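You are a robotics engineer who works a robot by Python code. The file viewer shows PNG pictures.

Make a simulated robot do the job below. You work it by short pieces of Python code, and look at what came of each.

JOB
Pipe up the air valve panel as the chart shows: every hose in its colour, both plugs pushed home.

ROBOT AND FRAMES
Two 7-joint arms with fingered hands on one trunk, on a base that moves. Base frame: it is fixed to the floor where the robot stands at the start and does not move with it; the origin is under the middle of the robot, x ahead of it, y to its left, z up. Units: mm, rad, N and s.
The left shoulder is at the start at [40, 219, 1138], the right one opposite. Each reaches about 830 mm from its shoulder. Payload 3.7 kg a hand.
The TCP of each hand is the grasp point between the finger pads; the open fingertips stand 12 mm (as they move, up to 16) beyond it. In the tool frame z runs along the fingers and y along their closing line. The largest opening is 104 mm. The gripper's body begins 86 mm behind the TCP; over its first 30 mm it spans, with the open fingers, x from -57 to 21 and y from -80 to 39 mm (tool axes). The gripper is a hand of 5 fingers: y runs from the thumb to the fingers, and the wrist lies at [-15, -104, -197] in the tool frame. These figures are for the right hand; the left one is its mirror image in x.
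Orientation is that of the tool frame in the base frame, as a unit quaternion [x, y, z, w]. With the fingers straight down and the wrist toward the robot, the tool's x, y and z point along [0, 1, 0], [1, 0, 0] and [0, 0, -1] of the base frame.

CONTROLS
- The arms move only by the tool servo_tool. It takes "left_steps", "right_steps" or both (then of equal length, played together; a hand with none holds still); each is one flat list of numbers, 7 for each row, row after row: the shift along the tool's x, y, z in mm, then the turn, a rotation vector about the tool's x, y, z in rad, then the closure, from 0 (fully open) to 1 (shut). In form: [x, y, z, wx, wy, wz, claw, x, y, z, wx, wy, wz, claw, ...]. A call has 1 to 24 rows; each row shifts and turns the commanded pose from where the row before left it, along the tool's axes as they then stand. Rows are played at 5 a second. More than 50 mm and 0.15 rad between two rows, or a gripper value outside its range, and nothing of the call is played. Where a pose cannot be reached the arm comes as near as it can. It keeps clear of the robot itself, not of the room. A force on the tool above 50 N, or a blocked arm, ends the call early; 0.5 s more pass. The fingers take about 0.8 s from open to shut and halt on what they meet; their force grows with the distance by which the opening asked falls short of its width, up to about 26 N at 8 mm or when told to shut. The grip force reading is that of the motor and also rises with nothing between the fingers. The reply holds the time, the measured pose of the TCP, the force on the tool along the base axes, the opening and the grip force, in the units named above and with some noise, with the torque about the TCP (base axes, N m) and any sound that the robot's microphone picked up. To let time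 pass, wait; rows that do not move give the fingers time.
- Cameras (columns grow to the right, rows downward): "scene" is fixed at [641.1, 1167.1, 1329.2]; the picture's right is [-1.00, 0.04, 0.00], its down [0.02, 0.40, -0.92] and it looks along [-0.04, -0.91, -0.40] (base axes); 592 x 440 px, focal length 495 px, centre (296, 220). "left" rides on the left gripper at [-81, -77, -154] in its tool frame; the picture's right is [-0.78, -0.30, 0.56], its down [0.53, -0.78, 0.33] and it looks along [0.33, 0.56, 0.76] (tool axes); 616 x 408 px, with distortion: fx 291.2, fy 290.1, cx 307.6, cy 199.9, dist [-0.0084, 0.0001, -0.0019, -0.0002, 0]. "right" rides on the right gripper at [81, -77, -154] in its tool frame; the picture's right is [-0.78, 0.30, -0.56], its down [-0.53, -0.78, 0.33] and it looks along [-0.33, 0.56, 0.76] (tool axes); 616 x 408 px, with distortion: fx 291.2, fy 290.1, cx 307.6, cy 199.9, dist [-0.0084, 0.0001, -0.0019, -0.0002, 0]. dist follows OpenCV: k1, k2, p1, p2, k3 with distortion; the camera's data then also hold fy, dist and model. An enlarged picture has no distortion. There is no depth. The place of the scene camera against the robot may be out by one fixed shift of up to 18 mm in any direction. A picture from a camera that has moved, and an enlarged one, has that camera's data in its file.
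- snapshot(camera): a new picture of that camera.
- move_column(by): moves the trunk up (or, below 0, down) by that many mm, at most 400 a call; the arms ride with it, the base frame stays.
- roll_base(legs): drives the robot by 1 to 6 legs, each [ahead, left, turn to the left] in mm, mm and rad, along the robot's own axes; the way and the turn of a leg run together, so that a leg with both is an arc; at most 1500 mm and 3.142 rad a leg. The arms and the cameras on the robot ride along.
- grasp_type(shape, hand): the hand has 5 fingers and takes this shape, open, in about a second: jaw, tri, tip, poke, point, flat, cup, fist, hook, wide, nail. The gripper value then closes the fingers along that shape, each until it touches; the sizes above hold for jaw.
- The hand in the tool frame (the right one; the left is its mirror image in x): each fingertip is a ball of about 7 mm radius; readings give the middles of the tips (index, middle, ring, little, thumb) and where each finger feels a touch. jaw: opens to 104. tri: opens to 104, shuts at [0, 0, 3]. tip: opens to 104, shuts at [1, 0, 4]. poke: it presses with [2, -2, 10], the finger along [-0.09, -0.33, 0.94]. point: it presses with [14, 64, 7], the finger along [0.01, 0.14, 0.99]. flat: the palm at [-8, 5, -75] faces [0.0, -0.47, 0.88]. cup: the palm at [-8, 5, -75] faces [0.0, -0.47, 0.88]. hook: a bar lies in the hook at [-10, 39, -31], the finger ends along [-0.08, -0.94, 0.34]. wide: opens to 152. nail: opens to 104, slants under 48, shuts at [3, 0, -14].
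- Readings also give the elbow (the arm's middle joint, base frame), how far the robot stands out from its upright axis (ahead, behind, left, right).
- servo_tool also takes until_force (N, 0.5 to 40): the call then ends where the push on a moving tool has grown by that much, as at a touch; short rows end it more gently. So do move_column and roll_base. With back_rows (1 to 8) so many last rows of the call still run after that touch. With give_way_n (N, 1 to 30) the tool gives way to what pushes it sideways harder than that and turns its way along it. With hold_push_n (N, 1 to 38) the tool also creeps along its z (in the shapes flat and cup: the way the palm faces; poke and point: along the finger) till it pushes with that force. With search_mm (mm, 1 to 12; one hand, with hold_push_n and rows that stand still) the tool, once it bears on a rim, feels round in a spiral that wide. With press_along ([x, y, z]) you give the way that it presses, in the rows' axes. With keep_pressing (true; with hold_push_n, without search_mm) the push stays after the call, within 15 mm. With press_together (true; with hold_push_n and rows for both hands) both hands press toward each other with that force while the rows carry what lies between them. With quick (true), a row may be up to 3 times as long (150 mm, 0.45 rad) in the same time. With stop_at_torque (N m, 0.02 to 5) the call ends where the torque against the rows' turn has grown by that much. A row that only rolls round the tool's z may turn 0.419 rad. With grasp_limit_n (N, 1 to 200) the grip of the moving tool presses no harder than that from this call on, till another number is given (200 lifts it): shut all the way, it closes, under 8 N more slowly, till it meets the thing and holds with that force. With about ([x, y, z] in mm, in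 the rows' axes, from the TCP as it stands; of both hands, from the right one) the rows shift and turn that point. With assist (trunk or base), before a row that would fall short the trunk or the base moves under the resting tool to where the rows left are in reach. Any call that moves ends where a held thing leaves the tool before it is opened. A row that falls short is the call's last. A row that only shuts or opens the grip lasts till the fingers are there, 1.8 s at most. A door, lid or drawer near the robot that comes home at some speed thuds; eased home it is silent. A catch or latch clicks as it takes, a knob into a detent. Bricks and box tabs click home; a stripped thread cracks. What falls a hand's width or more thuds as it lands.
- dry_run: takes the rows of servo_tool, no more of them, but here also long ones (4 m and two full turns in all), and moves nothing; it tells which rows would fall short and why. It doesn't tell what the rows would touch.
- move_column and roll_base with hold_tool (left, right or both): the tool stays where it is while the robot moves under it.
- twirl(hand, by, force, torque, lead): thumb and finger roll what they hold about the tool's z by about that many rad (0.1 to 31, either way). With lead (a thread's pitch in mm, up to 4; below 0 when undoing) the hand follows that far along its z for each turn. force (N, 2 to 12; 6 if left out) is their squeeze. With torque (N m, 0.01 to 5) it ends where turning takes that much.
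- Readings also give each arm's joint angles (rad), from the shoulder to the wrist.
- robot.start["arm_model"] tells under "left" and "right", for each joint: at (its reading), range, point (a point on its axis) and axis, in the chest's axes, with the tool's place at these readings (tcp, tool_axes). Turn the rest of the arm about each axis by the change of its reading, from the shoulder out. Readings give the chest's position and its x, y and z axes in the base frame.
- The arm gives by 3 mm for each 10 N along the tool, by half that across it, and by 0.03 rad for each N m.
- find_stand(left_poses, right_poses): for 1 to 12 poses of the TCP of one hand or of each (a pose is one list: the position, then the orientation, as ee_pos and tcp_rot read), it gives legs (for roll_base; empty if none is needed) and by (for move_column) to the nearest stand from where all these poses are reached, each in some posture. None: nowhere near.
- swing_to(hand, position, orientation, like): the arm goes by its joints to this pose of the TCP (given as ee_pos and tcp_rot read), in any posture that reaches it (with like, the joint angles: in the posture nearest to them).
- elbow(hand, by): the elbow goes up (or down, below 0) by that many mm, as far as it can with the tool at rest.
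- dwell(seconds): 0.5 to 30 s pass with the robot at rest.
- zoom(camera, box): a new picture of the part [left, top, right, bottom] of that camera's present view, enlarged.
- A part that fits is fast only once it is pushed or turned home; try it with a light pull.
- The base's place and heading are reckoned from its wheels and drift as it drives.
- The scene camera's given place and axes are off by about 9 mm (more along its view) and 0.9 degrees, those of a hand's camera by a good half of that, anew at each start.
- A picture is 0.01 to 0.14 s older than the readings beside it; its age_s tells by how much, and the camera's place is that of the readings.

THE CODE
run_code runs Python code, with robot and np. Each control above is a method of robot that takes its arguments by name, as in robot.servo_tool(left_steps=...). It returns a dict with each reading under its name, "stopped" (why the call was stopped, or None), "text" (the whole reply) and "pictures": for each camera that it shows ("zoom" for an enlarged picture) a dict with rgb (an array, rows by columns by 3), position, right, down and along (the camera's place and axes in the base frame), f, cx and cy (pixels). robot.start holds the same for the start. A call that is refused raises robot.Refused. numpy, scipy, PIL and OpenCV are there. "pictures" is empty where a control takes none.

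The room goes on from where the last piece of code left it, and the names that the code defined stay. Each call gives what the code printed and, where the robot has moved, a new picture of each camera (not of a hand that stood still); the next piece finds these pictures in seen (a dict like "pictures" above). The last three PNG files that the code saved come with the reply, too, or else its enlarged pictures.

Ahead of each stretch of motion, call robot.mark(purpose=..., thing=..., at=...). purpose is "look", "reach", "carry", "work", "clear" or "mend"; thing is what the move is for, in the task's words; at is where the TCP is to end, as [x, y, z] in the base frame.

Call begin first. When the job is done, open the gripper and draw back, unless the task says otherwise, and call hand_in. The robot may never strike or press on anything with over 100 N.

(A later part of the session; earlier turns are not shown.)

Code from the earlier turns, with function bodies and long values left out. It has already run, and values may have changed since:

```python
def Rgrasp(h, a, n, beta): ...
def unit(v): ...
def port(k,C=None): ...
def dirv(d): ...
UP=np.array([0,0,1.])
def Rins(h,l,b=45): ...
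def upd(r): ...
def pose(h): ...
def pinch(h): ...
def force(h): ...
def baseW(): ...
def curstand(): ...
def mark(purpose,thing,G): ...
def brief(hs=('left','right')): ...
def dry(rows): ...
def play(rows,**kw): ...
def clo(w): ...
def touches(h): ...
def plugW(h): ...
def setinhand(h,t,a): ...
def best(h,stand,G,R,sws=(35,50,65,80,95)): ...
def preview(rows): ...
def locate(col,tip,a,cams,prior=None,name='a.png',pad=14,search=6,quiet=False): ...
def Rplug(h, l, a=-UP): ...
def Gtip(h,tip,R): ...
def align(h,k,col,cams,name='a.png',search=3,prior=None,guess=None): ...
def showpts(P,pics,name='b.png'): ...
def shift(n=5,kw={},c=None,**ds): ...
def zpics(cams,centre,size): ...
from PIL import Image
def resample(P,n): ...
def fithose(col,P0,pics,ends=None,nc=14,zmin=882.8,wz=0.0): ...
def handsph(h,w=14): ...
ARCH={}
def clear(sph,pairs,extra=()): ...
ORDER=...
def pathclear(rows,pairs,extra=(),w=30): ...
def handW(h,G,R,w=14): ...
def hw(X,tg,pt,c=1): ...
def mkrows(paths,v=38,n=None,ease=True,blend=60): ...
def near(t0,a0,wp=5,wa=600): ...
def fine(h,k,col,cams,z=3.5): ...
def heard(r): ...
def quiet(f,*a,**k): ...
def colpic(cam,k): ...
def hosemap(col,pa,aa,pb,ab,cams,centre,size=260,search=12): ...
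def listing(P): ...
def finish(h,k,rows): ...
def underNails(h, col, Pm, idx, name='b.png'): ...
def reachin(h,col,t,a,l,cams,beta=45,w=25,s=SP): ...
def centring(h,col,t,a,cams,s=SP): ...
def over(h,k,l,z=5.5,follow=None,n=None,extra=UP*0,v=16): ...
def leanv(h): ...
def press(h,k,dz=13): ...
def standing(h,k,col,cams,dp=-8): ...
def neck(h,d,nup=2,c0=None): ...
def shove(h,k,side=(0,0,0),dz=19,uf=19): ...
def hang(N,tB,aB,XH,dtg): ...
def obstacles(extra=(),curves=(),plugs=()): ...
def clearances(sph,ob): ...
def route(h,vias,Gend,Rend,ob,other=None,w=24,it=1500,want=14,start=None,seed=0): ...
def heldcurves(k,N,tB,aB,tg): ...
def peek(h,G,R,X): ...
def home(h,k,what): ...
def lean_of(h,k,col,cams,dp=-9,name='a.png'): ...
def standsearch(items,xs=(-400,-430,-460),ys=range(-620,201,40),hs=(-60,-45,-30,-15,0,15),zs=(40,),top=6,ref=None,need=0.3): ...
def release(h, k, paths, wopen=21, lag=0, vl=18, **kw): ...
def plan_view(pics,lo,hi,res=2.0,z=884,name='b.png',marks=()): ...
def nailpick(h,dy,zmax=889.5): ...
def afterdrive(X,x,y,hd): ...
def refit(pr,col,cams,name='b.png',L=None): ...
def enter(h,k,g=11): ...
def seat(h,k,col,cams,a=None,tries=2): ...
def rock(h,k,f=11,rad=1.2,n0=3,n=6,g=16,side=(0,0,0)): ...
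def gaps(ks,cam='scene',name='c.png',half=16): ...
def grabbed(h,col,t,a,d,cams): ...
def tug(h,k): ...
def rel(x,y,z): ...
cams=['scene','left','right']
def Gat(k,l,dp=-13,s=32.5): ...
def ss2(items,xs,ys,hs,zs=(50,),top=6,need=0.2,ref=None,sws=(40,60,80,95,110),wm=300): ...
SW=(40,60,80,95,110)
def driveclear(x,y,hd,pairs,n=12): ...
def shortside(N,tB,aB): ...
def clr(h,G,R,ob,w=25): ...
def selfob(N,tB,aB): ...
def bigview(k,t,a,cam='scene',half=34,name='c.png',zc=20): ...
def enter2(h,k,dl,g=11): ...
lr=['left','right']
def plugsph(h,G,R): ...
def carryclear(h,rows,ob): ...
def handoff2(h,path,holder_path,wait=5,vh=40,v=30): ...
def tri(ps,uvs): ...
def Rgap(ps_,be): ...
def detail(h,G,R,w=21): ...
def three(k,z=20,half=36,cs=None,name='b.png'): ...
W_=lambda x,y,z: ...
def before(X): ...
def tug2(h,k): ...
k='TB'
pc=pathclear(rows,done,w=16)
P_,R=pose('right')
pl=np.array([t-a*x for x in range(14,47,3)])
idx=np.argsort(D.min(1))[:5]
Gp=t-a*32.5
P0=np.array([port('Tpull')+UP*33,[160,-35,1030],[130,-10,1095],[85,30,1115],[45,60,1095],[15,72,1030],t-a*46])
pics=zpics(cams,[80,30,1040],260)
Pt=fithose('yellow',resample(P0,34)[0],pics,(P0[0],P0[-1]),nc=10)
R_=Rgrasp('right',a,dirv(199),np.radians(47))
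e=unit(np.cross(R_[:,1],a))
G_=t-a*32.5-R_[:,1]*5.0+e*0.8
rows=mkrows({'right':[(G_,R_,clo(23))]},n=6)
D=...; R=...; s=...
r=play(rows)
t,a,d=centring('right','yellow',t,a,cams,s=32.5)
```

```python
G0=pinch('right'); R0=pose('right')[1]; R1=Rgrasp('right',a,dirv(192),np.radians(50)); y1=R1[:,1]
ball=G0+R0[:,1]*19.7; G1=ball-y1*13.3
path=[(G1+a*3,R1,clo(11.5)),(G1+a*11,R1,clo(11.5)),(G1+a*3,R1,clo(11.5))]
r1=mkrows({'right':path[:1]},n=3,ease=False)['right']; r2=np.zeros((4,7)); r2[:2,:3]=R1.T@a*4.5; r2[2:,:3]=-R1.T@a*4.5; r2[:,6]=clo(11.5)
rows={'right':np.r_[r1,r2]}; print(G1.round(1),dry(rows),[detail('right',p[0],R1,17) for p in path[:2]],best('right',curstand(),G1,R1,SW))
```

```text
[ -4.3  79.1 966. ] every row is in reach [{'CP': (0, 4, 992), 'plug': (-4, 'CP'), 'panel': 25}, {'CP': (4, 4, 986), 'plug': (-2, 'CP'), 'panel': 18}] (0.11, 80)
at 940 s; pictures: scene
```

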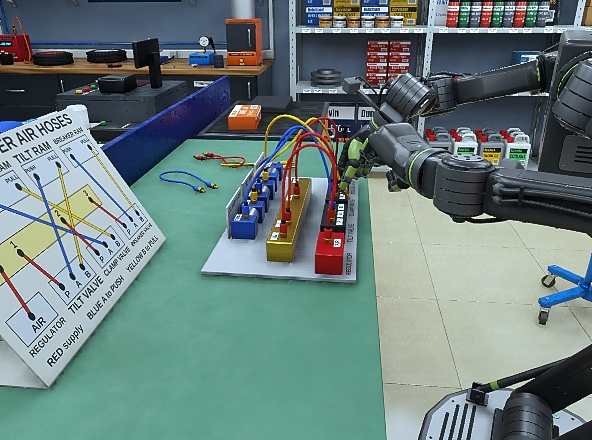

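```python
G1=G1+[-6,0,1.5]
r1=mkrows({'right':[(G1+a*3,R1,clo(11.5))]},n=3,ease=False)['right']; rows={'right':np.r_[r1,r2]}
mark('mend','second plug of yellow hose',G1+a*3); r=play(rows,grasp_limit_n=4); print(r['stopped']); brief(['right']); print(touches('right'))
t,a=locate('yellow',t+[0,5,0],a,cams,search=6,name='b.png',prior=near(t,a,0.02,100)); setinhand('right',t,a); three(k,35,50,name='c.png')
```

```text
None
right joints allow a turn about the tool's z of: [0.524, -6.283]
right G [-13.4  77.1 965.7] F [-0.1  0.1  0.3] w 13.5 gf 3.1 elb [-218. -148. 1153.] q [ 1.46 -0.26 -1.55  1.38  0.92 -1.87  2.76]
['right_fingertips: [[1.6, 11.9, 3.9], [-8.1, -2.7, -53.0], [-25.1, -5.7, -59.5], [-36.8, -7.7, -66.6], [-0.3, -12.4, 1.6]]', 'right_touch: [[-0.2, 7.3, 2.1], -, -, -, [-0.4, -6.4, 1.5]]']
tip [-32.4  81.3 939.2] a [-0.5   0.18 -0.85] G [-16.9  75.8 965.5] az 160 scores [275, 198, 171]
right in hand: tip [-27.1  -3.4  21.8] a [-0.76 -0.13  0.63] beta 50.4 s 32.7 axis off [-2.1  0.8 -2.4]
at 941 s; pictures: scene, right, b.png, c.png
```

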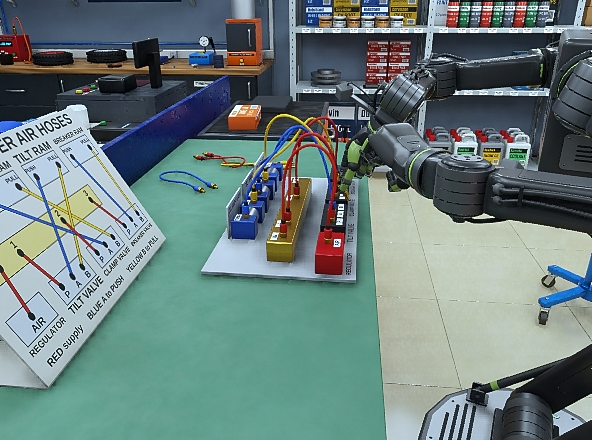

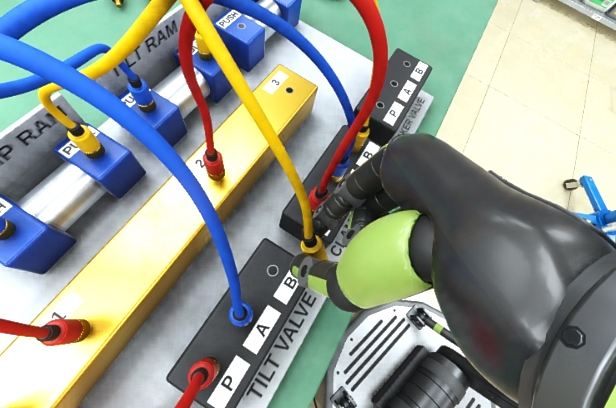

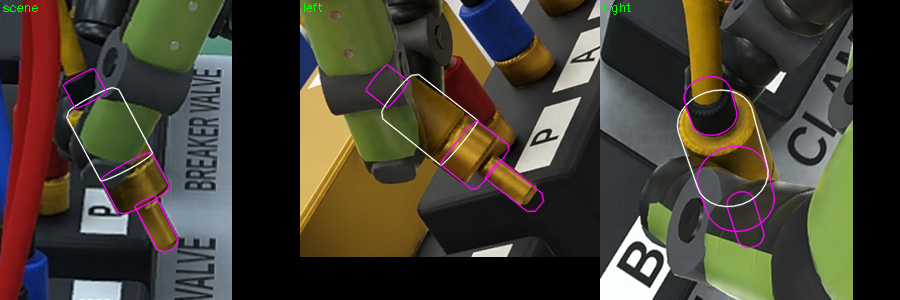

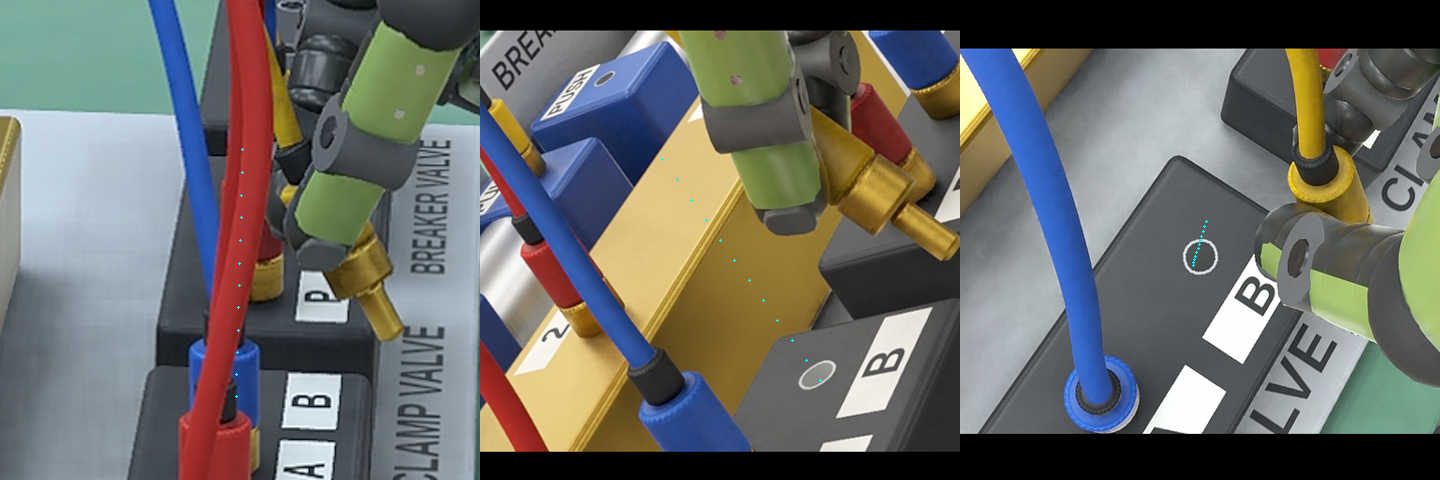

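```python
Rr=Rplug('right',203); Gr=Gtip('right',port(k)+UP*5+[3.5,1.5,0],Rr)
rows=mkrows({'right':[(Gr,Rr,1)]},n=6); print(dry(rows),[round(float(clearances(plugsph('right',G,R_),obstacles())[2]),1) for G,R_ in preview(rows)['right']],detail('right',Gr,Rr,14))
mark('carry','second plug of yellow hose to TB',Gr); r=play(rows,grasp_limit_n=6); print(r['stopped']); brief(['right']); print(touches('right'))
g=plugW('right'); t,a=align('right',k,'yellow',cams,search=4,guess=g,prior=near(*g,wp=0.05,wa=20)); setinhand('right',t,a); three(k)
```

```text
every row is in reach [6.4, 5.3, 4.4, 4.0, 4.0, 4.2] {'plug': (10, 'TA'), 'panel': 30}
None
right joints allow a turn about the tool's z of: [0.873, -3.316]
right G [  6.  104.2 966.5] F [-0.3 -0.5 -0.7] w 9.0 gf 5.8 elb [-223. -166. 1098.] q [ 1.28 -0.21 -1.72  1.62  0.19 -1.8   2.76]
['right_fingertips: [[0.4, 10.7, 4.0], [-7.3, -1.5, -57.3], [-25.2, -4.1, -64.4], [-37.1, -5.9, -69.9], [-0.2, -12.8, 3.5]]', 'right_touch: [[-0.4, 6.6, 3.2], -, -, -, [-0.6, -6.1, 1.4]]']
right ports 5 offset [-1.06  0.91] spread [0.43 0.29]
['left ring 8.3 [-1.8  2.3]'] tip-port [2.06 2.76 4.9 ] a [-0.06 -0.02 -1.  ] scores [150, 185, 165]
right in hand: tip [-26.5  -3.   19.1] a [-0.79 -0.14  0.59] beta 53.3 s 30.6 axis off [-2.1  1.4 -2.5]
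at 943 s; pictures: scene, right, z.png, a.png, b.png
```

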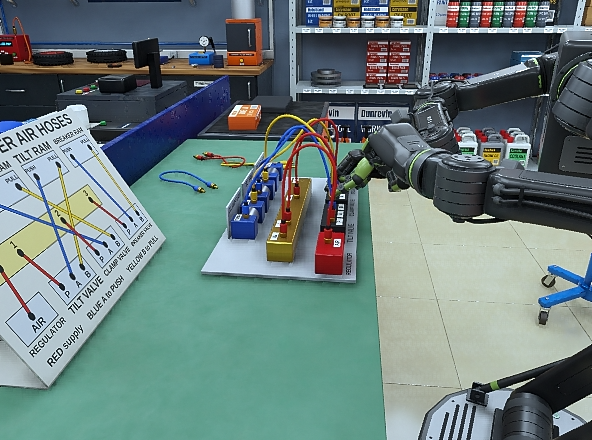

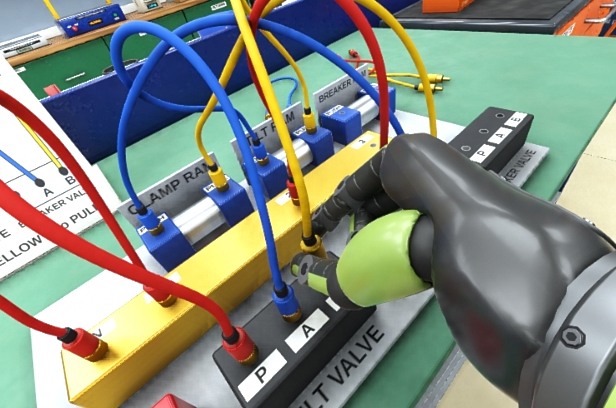

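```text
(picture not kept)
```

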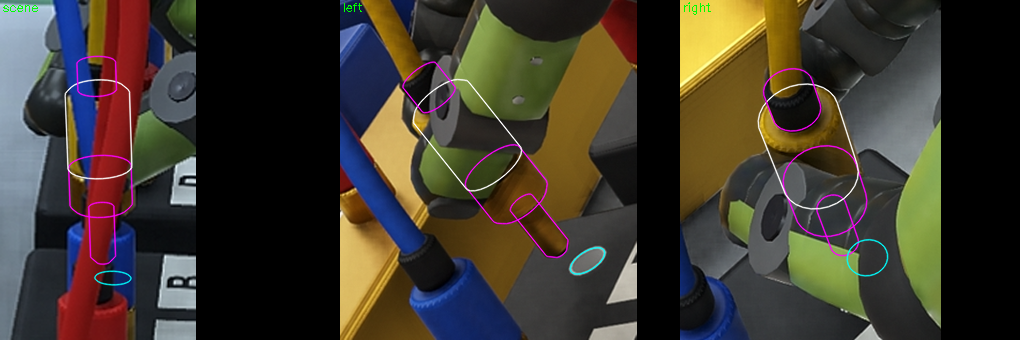

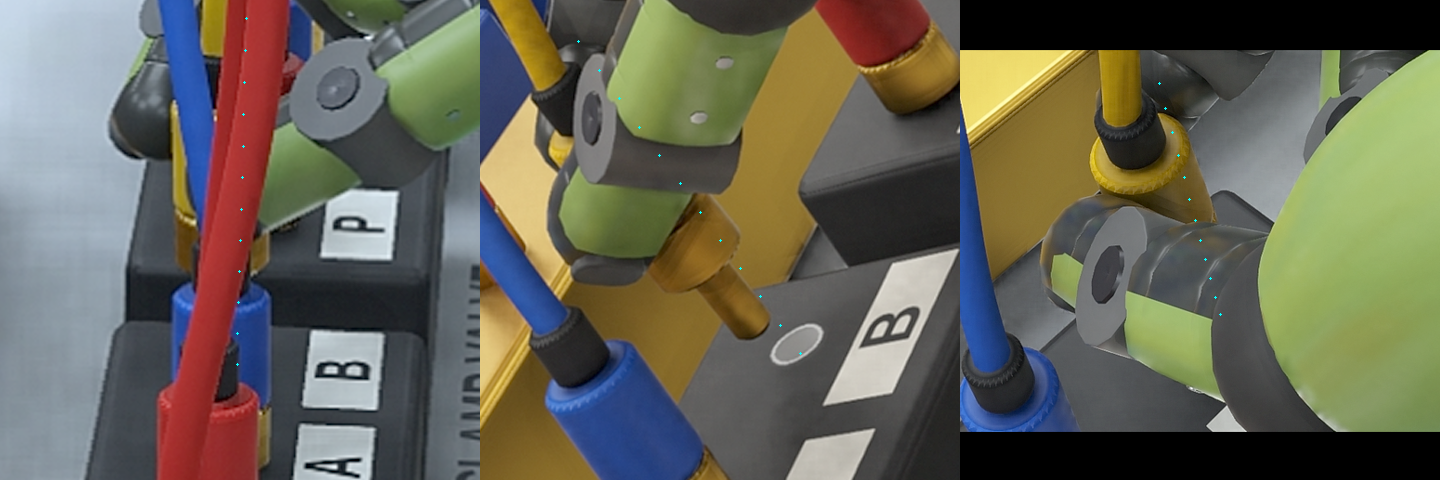

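```python
R=pose('right')[1]; d=np.array([-1.8,-3.1,-3.0]); rows=np.zeros((7,7)); rows[0,:3]=R.T@(d*[1,1,.3]); rows[1,:3]=R.T@(d*[0,0,.7]); rows[2:,:3]=R.T@np.array([-0.2,-0.05,-1.9]); rows[:,6]=1
mark('work','push yellow plug into TB',port(k)+UP*18); r=play({'right':rows},until_force=3.5); print(r['stopped']); brief(['right']); print(touches('right'),(plugW('right')[0]-port(k)).round(1)); three(k)
```

```text
stopped in row 7 (right hand): the force on the tool changed by as much as was asked; the commanded pose now lies on the row's line, as far along as the tool got
STOPPED: stopped in row 7 (right hand): the force on the tool changed by as much as was asked; the commanded pose now lies on the row's line, as far along as the tool got
right joints allow a turn about the tool's z of: [0.698, -3.491] | stopped in row 7 (right hand): the force on the tool changed by as much as was asked; the commanded pose now lies on the row's line, as far along as the tool got
right G [  4.6 102.6 957.3] F [-0.1 -1.1  0.5] w 9.0 gf 6.0 elb [-244. -167. 1047.] q [ 1.1  -0.18 -1.6   1.62 -0.02 -1.8   2.6 ]
['right_fingertips: [[1.4, 12.1, 3.2], [-7.3, -1.5, -57.3], [-25.2, -4.1, -64.4], [-37.1, -5.9, -69.9], [0.5, -11.1, 3.0]]', 'right_touch: [[-0.5, 6.9, 3.1], -, -, -, [-0.6, -6.1, 2.2]]'] [ 0.6  1.2 -4.3]
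at 945 s; pictures: scene, right, b.png
```

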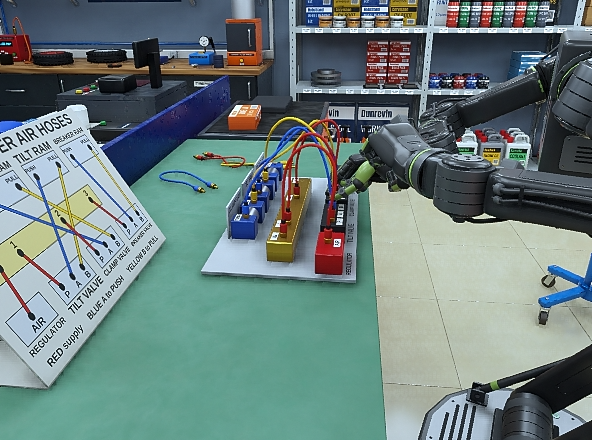

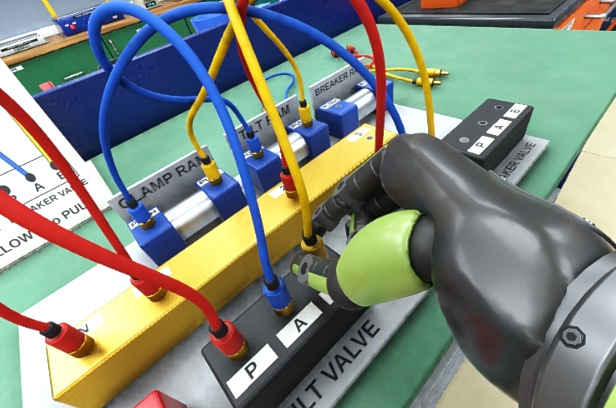

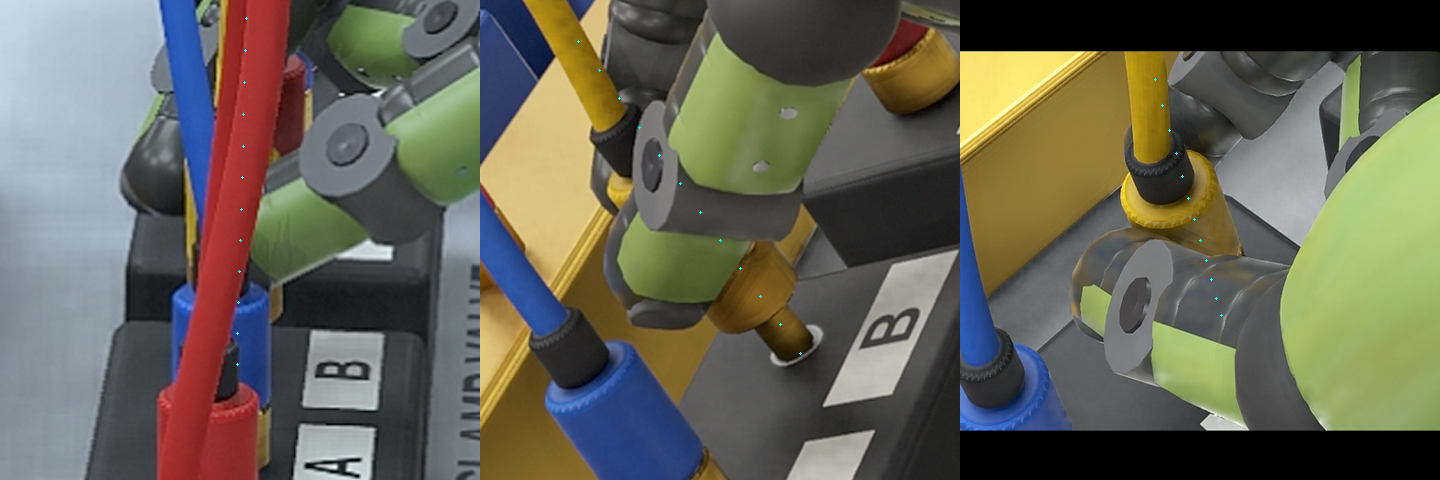

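```python
sn=rock('right',k,f=6.5,g=8,side=(-1.6,-1.2,0),n0=4,n=0); print(touches('right')); three(k)
dp,aa=lean_of('right',k,'yellow',lr,dp=-7); print(dp,aa)
```

```text
rock None [ 3.3  3.1 23.3] [ 1.5 -1.1  3.5] [] w 9.2 gf 8.0 right_touch: [[0.0, 7.9, 2.9], -, -, -, [0.4, -5.9, 1.7]]
['right_fingertips: [[1.3, 10.4, 4.0], [-8.1, -2.0, -59.1], [-25.2, -4.1, -64.4], [-37.1, -5.9, -69.9], [0.8, -10.7, 3.2]]', 'right_touch: [[0.0, 7.9, 2.9], -, -, -, [0.4, -5.9, 1.7]]']
left no ports
right ports 5 offset [ 0.14 -0.62] spread [0.34 0.23]
[] tip-port [ 0.01 -0.1  -5.17] a [ 0.01 -0.05 -1.  ] scores [149, 154]
-5.172604663101879 [ 0.01 -0.05 -1.  ]
at 946 s; pictures: scene, b.png, z.png, a.png
```

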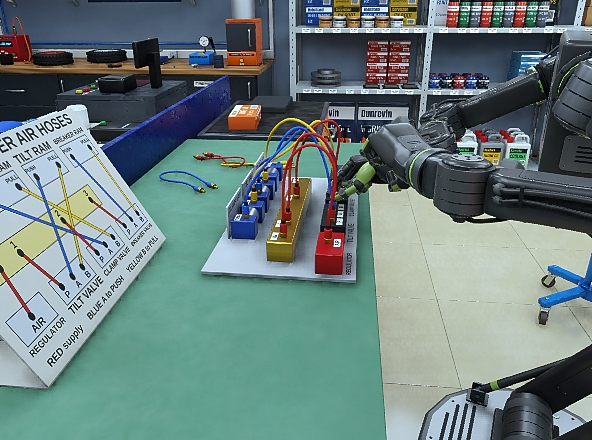

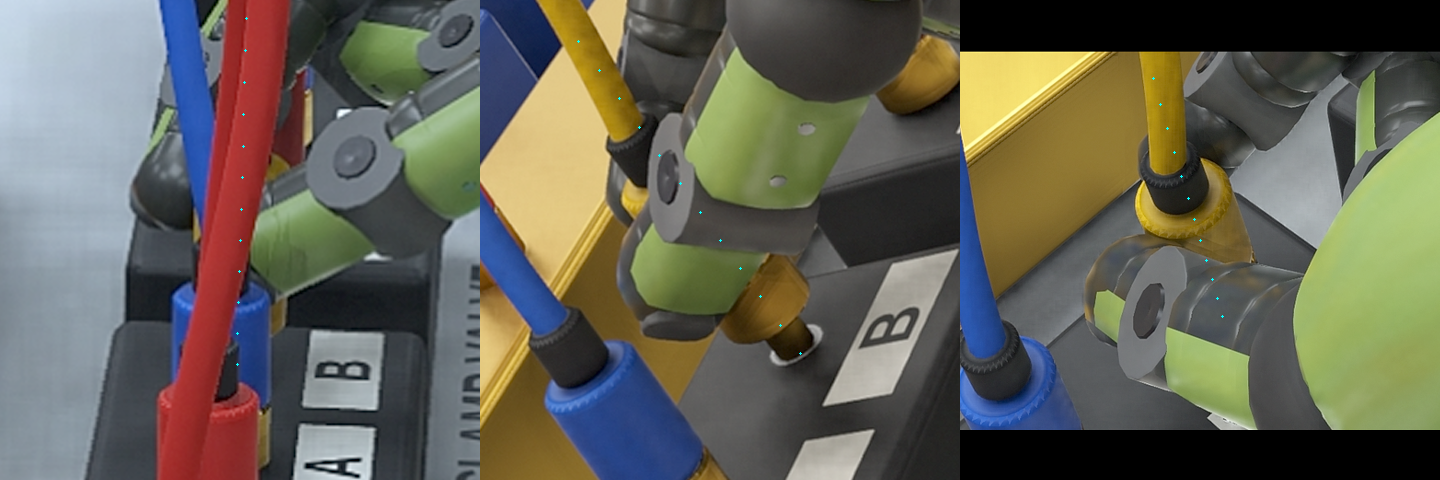

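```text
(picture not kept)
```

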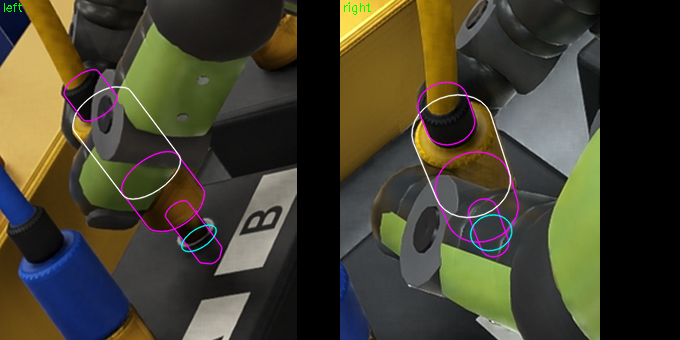

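```python
R=pose('right')[1]; rows=np.array([[0,0,0,0,0,0,c_] for c_ in (1,clo(15),clo(19),clo(19),clo(14),clo(9),1,1)],float); rows[0,:3]=R.T@UP*1.5; rows[2,:3]=R.T@np.array([-2.3,-1.3,2.2])
mark('work','push yellow plug into TB',port(k)+UP*18); r=play({'right':rows},grasp_limit_n=15); print(r['stopped']); brief(['right']); print(touches('right')); three(k)
```

```text
None
right joints allow a turn about the tool's z of: [0.698, -3.491]
right G [  1.4 100.7 956.4] F [ 0.5 -0.6  0.4] w 13.5 gf 14.9 elb [-249. -168. 1040.] q [ 1.07 -0.18 -1.58  1.63 -0.06 -1.81  2.57]
['right_fingertips: [[1.1, 11.6, 2.5], [-8.0, -4.0, -57.2], [-24.7, -6.3, -64.5], [-35.9, -7.1, -70.5], [-0.3, -10.7, 1.2]]', 'right_touch: [[-0.3, 8.4, 1.9], -, -, -, [-1.5, -5.2, 1.2]]']
at 949 s; pictures: scene, right, b.png
```

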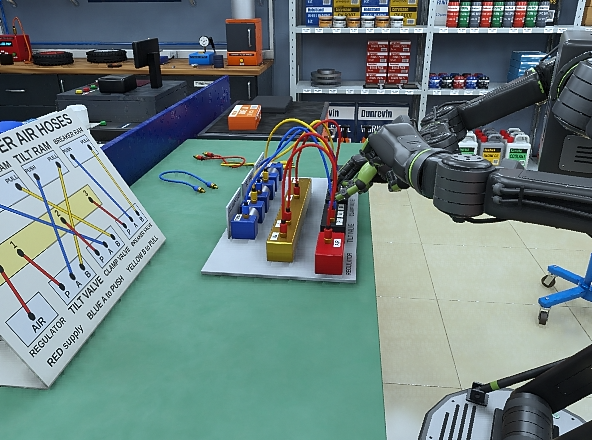

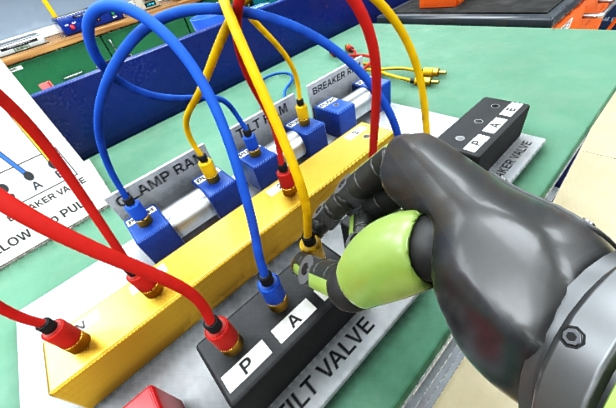

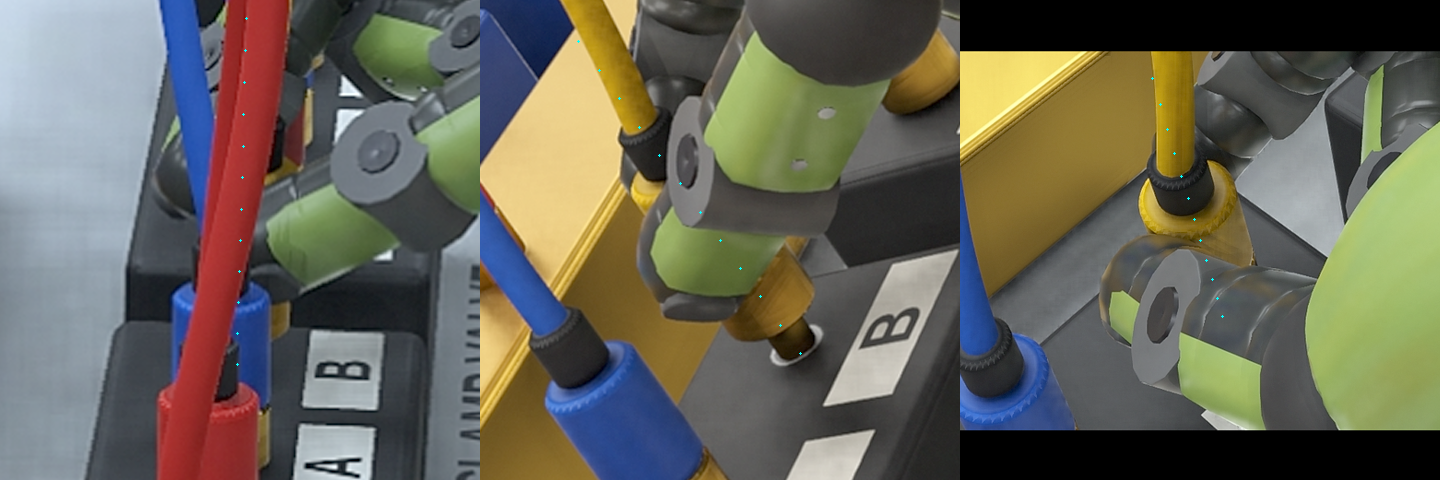

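```python
R=pose('right')[1]; rows=np.array([[0,0,0,0,0,0,c_] for c_ in (clo(15),clo(19),clo(19),clo(14),clo(9),1,1)],float); rows[1,:3]=R.T@np.array([-1.6,-1.5,0.3])
r=play({'right':rows},grasp_limit_n=15); print(r['stopped']); brief(['right']); print(touches('right')); three(k)
```

```text
None
right joints allow a turn about the tool's z of: [0.698, -3.491]
right G [ -0.4  98.5 956.2] F [ 0.1  0.2 -0.1] w 15.8 gf 14.5 elb [-248. -170. 1038.] q [ 1.07 -0.17 -1.58  1.65 -0.06 -1.81  2.57]
['right_fingertips: [[0.5, 12.1, 2.8], [-8.2, -2.3, -57.6], [-24.7, -6.3, -64.5], [-36.6, -6.9, -68.9], [1.0, -11.0, 2.3]]', 'right_touch: [[0.5, 8.0, 1.7], -, -, -, [-0.5, -5.7, 1.5]]']
at 951 s; pictures: scene, b.png
```

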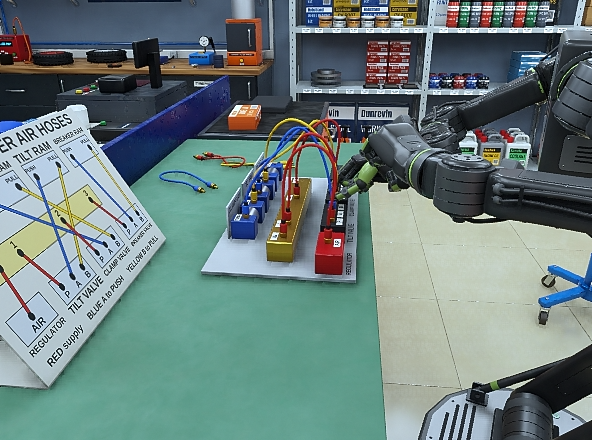

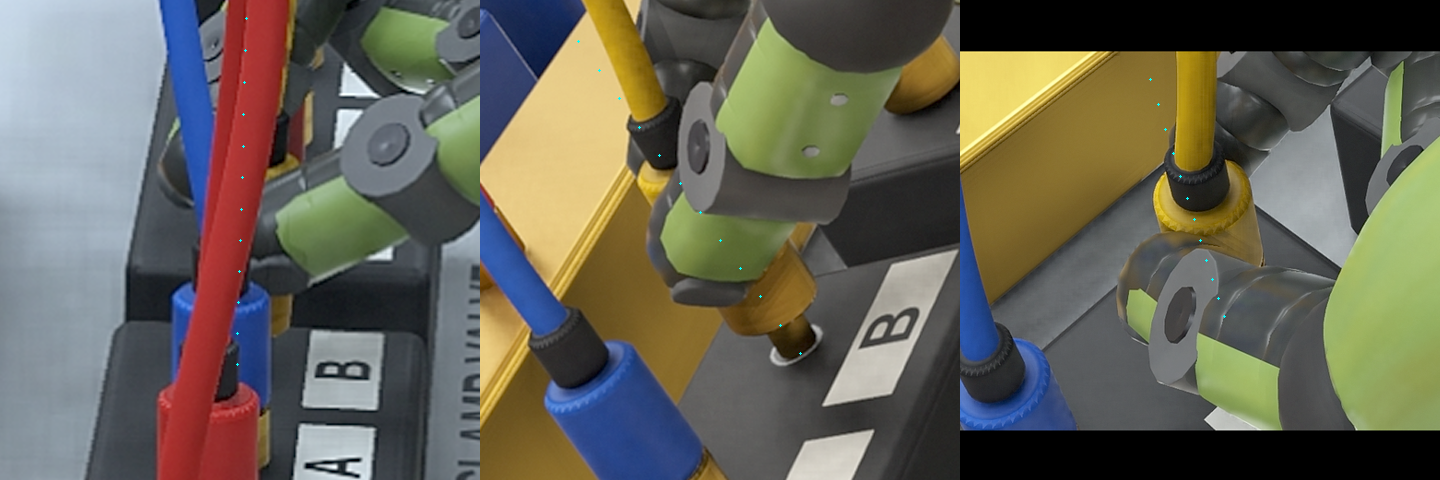

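```python
sn=rock('right',k,f=13,g=16,side=(2.7,1.5,0),n0=4,n=6,rad=0.9); print(sn,touches('right')); three(k)
```

```text
rock None [-0.   2.8 13.9] [-0.2 -0.3  8.3] ['heard: snap'] w 14.6 gf 16.5 right_touch: [[3.3, 7.7, 1.9], -, -, -, [1.6, -4.5, 0.6]]
True ['right_fingertips: [[4.2, 11.6, 3.7], [-7.5, -2.4, -58.7], [-24.8, -5.2, -64.5], [-36.2, -5.0, -71.1], [2.8, -10.0, 2.6]]', 'right_touch: [[3.3, 7.7, 1.9], -, -, -, [1.6, -4.5, 0.6]]']
at 954 s; pictures: scene, right, b.png
```

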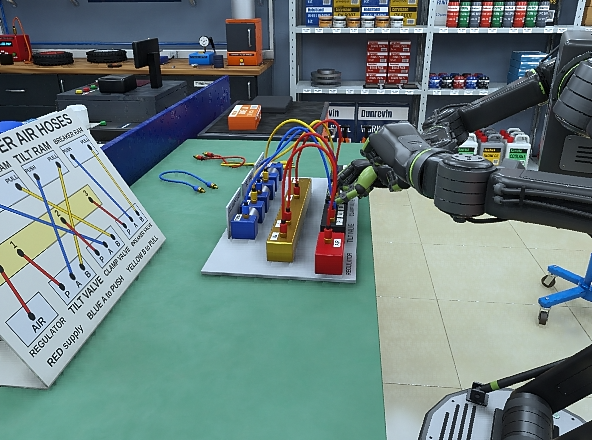

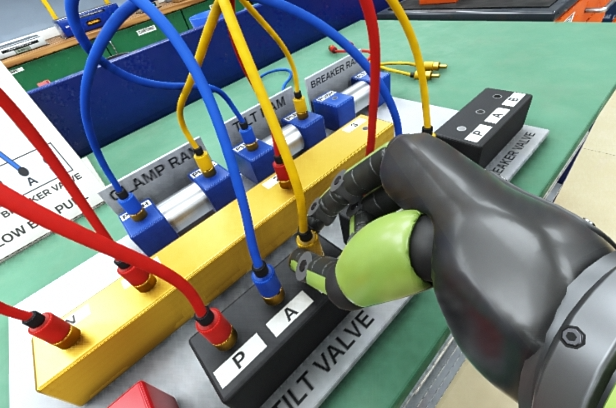

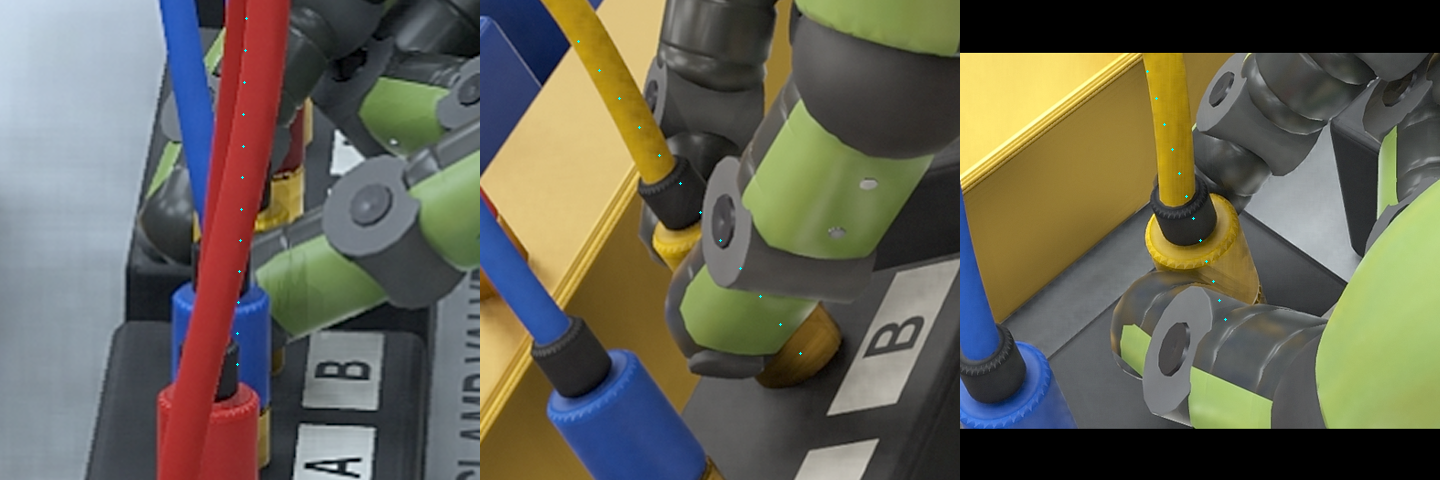

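```python
mark('work','light pull on yellow plug in TB',port(k)+UP*17); f=tug2('right',k)
if f>-0.4: r=shift(1,right=UP*min(2.5,f*0.8+1.2)); print(force('right').round(1))
three(k,name='a.png',cs=['left'])
pv=plan_view(zpics(['scene'],[330,-240,884],420),(120,-430),(530,-60),res=1.8,name='b.png')
Image.fromarray(seen['right']['rgb']).save('c.png')
```

```text
pull [ 1.2  2.1 17.9] [0.8 0.5 0.4] []
[ 0.6  1.9 -0.2]
at 957 s; pictures: scene, right, a.png, b.png, c.png
```

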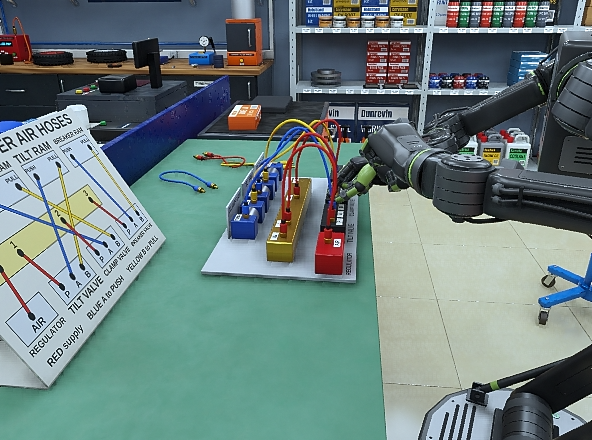

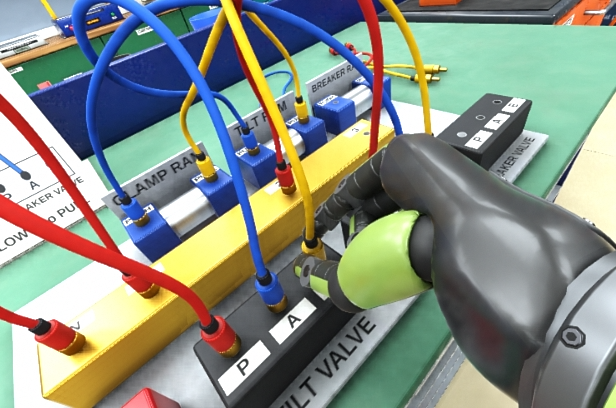

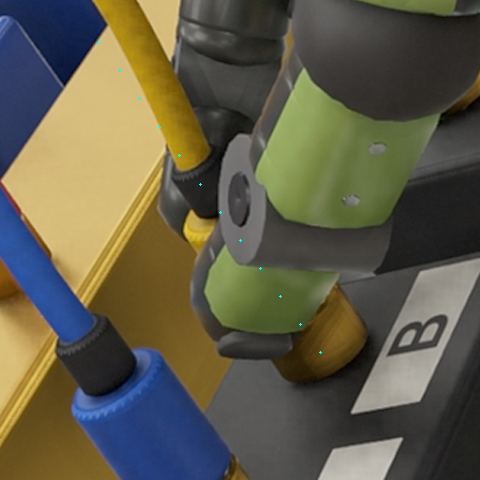

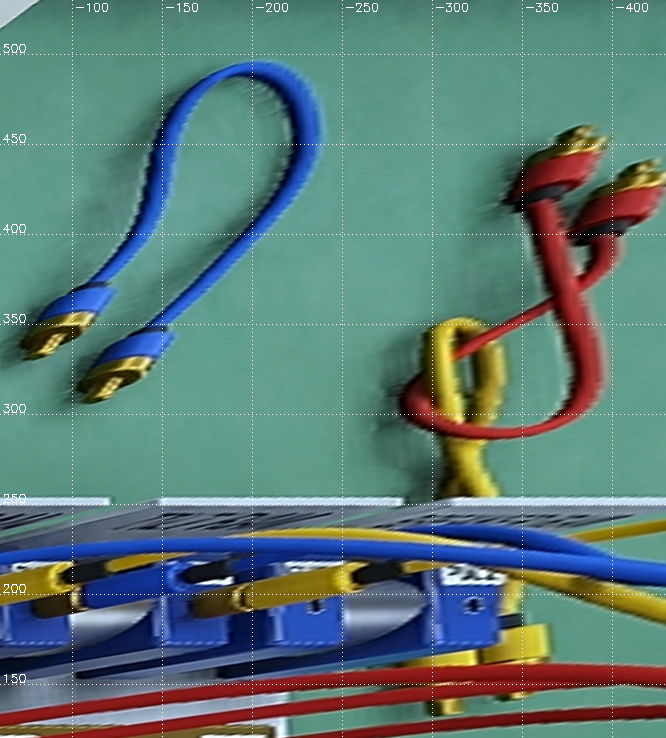

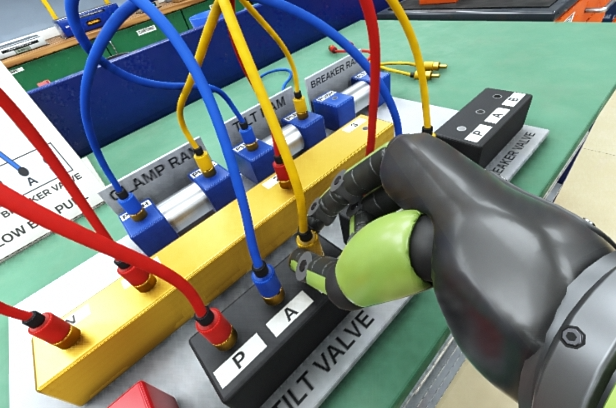

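```python
ARCH['TB','Tpull']=np.array(list(Pt[:24])+[[33,78,1068],[22,84,1050],[12,90,1028],[5,95,1003],[1,97,980],port('TB')+UP*33])
b=baseW(); GP=W_(385,-225,1060); G0=pinch('right'); LT=hw(W_(410,290,1180),80+b[2],15,clo(17))
rows=release('right',k,{'right':[(G0+dirv(195)*45+UP*22,None,clo(22)),(G0+dirv(198)*135+UP*65,Rins('right',218),clo(28)),(GP,Rins('right',272+b[2]),clo(30))],'left':[LT]},wopen=19,lag=1,vl=26,v=40)
pc=pathclear(rows,ORDER[:7],w=22)
if rows is not None and pc['hands'][0]>40:
    mark('clear','yellow hose TB-Tpull',GP); r=finish('right',k,rows); print(r['stopped']); done=ORDER[:7]
    gaps(['TB','TA','TP','CP','CA'],'right')
    ARCH['TB','Tpull']=refit(('TB','Tpull'),'yellow',cams)
    p=zpics(['right'],[320,-340,890],260)[0]; Image.fromarray(p['rgb']).save('a.png')
```

```text
17 right hand would fall short: row 10, 11, 12, 13, 14, 15, 16, 17 (row 10: joint 4, 6 at its end (1 is at the shoulder); short by 38.0 mm and 0.07 rad; another posture of the arm reaches the last pose; with assist the robot looks for a place from which the rows are in reach) {'right': [('plug', ((1, 'TB'), 0)), ('hose', ((6, 'TB'), 2)), ('panel', (12, 0))], 'left': [('plug', ((119, 'AIR'), 0)), ('hose', ((64, 'AIR'), 5)), ('panel', (139, 0))], 'hands': (82, 1)}
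Traceback (most recent call last):
  File "code356", line 4, in <module>
    pc=pathclear(rows,ORDER[:7],w=22)
  File "code138", line 9, in pathclear
    pv=preview(rows); out={}
  File "code64", line 8, in preview
    for h,a in rows.items():
               ^^^^^^^^^^
AttributeError: 'NoneType' object has no attribute 'items'
at 957 s; pictures: scene
```

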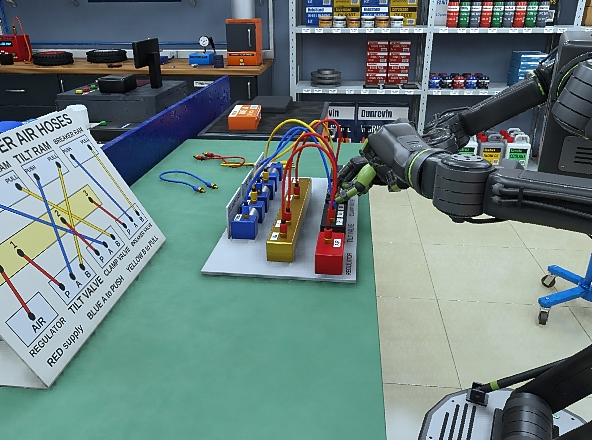

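```python
GP=W_(410,-235,1060)
rows=release('right',k,{'right':[(G0+dirv(195)*42+UP*20,None,clo(22)),([-85,55,1005],Rins('right',232),clo(26)),([-125,-70,1035],Rins('right',250),clo(28)),(GP,Rins('right',272+b[2]),clo(30))],'left':[LT]},wopen=19,lag=1,vl=26,v=38)
if rows is not None:
    pc=pathclear(rows,ORDER[:7],w=22)
    if pc['hands'][0]>40 and pc['right'][1][1][0][0]>2:
        mark('clear','yellow hose TB-Tpull',GP); r=finish('right',k,rows); print(r['stopped']); done=ORDER[:7]
        gaps(['TB','TA','TP','CP','CA'],'right')
        ARCH['TB','Tpull']=refit(('TB','Tpull'),'yellow',cams)
        p=zpics(['right'],[320,-340,890],260)[0]; Image.fromarray(p['rgb']).save('a.png')
```

```text
19 every row is in reach {'right': [('plug', ((1, 'TB'), 0)), ('hose', ((6, 'TB'), 2)), ('panel', (12, 0))], 'left': [('plug', ((119, 'AIR'), 0)), ('hose', ((64, 'AIR'), 5)), ('panel', (139, 0))], 'hands': (82, 1)}
left joints allow a turn about the tool's z of: [3.491, -2.443] | right joints allow a turn about the tool's z of: [2.443, -0.175]
right G [-184.1 -285.7 1060.6] F [-0.  -0.4 -0.1] w 30.0 gf 0.1 elb [-615. -461. 1196.] q [ 1.    1.59 -0.99  2.17  1.88 -0.63  0.67]
left G [ -12.6  212.4 1162.9] F [-0.4  0.5  0. ] w 17.8 gf 0.0 elb [-344.  496. 1396.] q [ 0.23  2.29 -0.04  2.28  1.69 -0.49  0.73]
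None
length 380
('TB', 'Tpull') top [  78.   60. 1098.] max shift 26
at 962 s; pictures: scene, right, left, c.png, b.png, a.png
```

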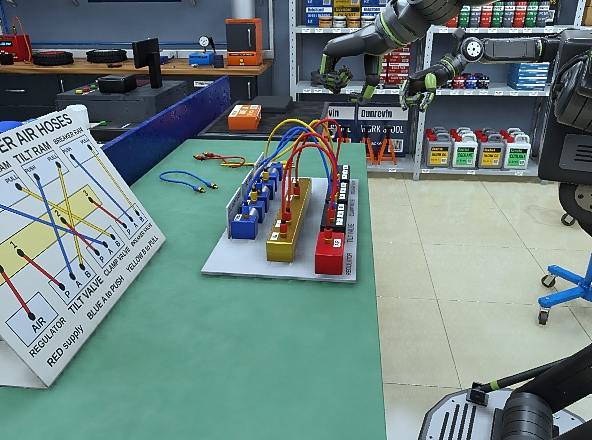

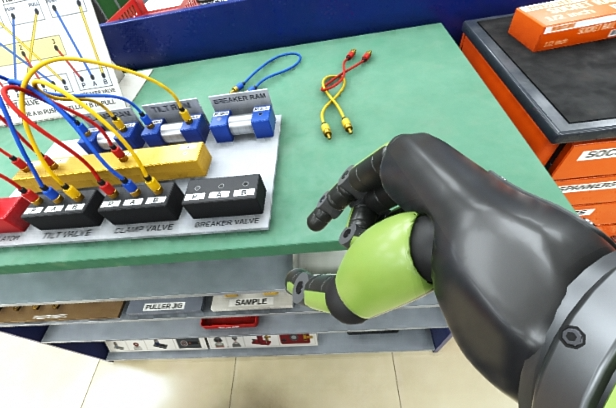

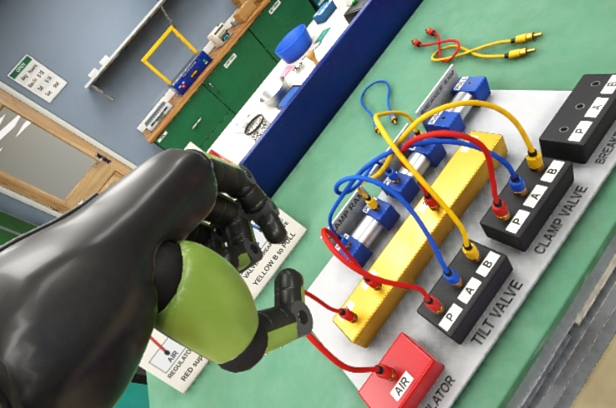

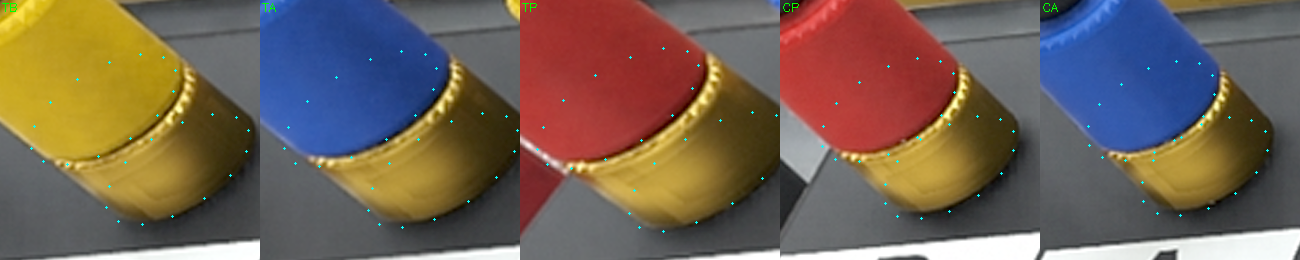

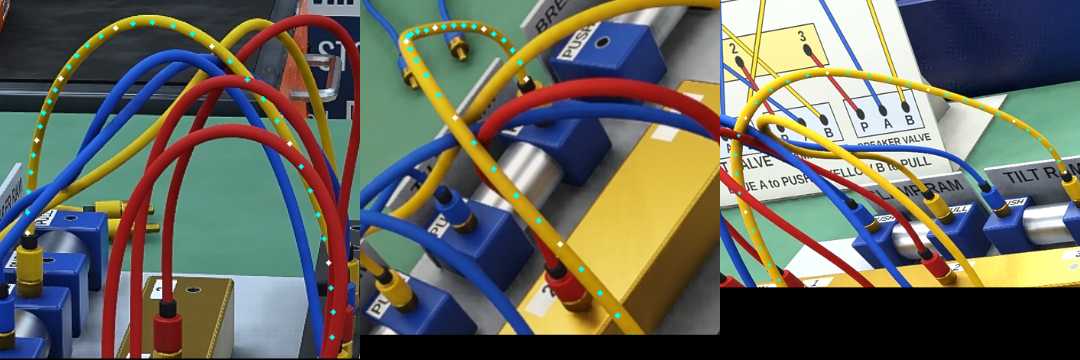

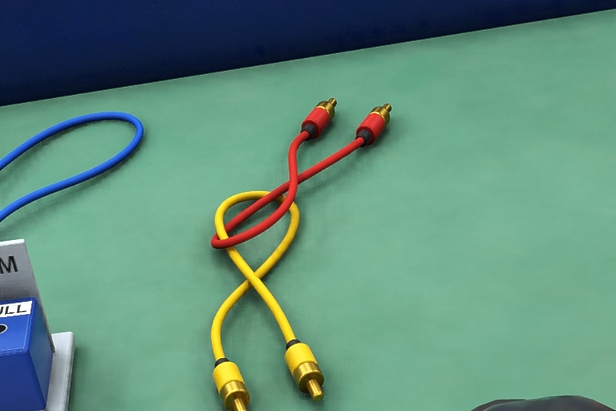

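```python
Hr=np.array([312,-372,890.])
for k_,ls in (('M3',(255,270,285)),('BP',(240,255,270))): print(k_,[(l,clear(handW('right',*Gat(k_,l),22),done,['M3'] if k_=='BP' else [])) for l in ls])
it=[('left',)+hw(Hr+UP*8,135,0)[:2],('left',)+hw([335,-290,1100],85,10)[:2],('right',)+Gat('M3',275),('right',)+Gat('BP',255),('left',)+hw([70,-70,1170],20,22)[:2]]
o=ss2(it,(-390,-410,-430),range(-450,-149,30),(-40,-30,-20,-10),top=10,need=0.12,wm=2500,ref=(-450,-100,-25))
```

```text
M3 [(255, {'plug': (37, 'CB'), 'hose': (40, 'CB'), 'panel': 14}), (270, {'plug': (48, 'CB'), 'hose': (52, 'CB'), 'panel': 14}), (285, {'plug': (39, 'Tpull'), 'hose': (42, 'TB'), 'panel': 14})]
BP [(240, {'plug': (42, 'CB'), 'hose': (48, 'CB'), 'panel': 14}), (255, {'plug': (46, 'CB'), 'hose': (52, 'CB'), 'panel': 14}), (270, {'plug': (50, 'CB'), 'hose': (56, 'CB'), 'panel': 14})]
at 962 s; pictures: none, as the robot has not moved
```

```python
for st in [(-420,-250,-30),(-420,-320,-25),(-420,-380,-20),(-440,-300,-30),(-400,-300,-15),(-420,-400,-10),(-440,-200,-40)]:
    print(st,[float(best(h,st+(50,),G,R,SW)[0]) for h,G,R in it],[float(best('right',st+(50,),*Gat('BP',l),SW)[0]) for l in (265,275,285)],[float(best('left',st+(50,),*hw([70,-70,1170],tg,22)[:2],(20,40,60,80))[0]) for tg in (0,20,40)])
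```

```text
(-420, -250, -30) [-1.0, 0.84, -0.08, 0.13, 0.47] [0.17, 0.19, 0.19] [0.51, 0.47, 0.32]
(-420, -320, -25) [0.41, 0.83, -0.21, -0.02, 0.39] [0.04, 0.07, 0.08] [0.38, 0.39, 0.48]
(-420, -380, -20) [0.55, 0.84, -0.37, -0.14, 0.49] [-0.08, -0.04, -0.03] [0.25, 0.49, 0.49]
(-440, -300, -30) [0.11, 0.81, -0.33, -0.04, 0.4] [0.0, 0.02, 0.01] [0.39, 0.4, 0.48]
(-400, -300, -15) [-1.0, 0.89, 0.11, 0.19, 0.67] [0.26, 0.31, 0.34] [0.45, 0.67, 0.44]
(-420, -400, -10) [-1.0, 0.92, -0.19, -0.05, 0.51] [0.02, 0.07, 0.1] [0.27, 0.51, 0.75]
(-440, -200, -40) [-1.0, 0.8, -0.21, 0.1, 0.47] [0.13, 0.13, 0.1] [0.33, 0.47, 0.26]
at 962 s; pictures: none, as the robot has not moved
```

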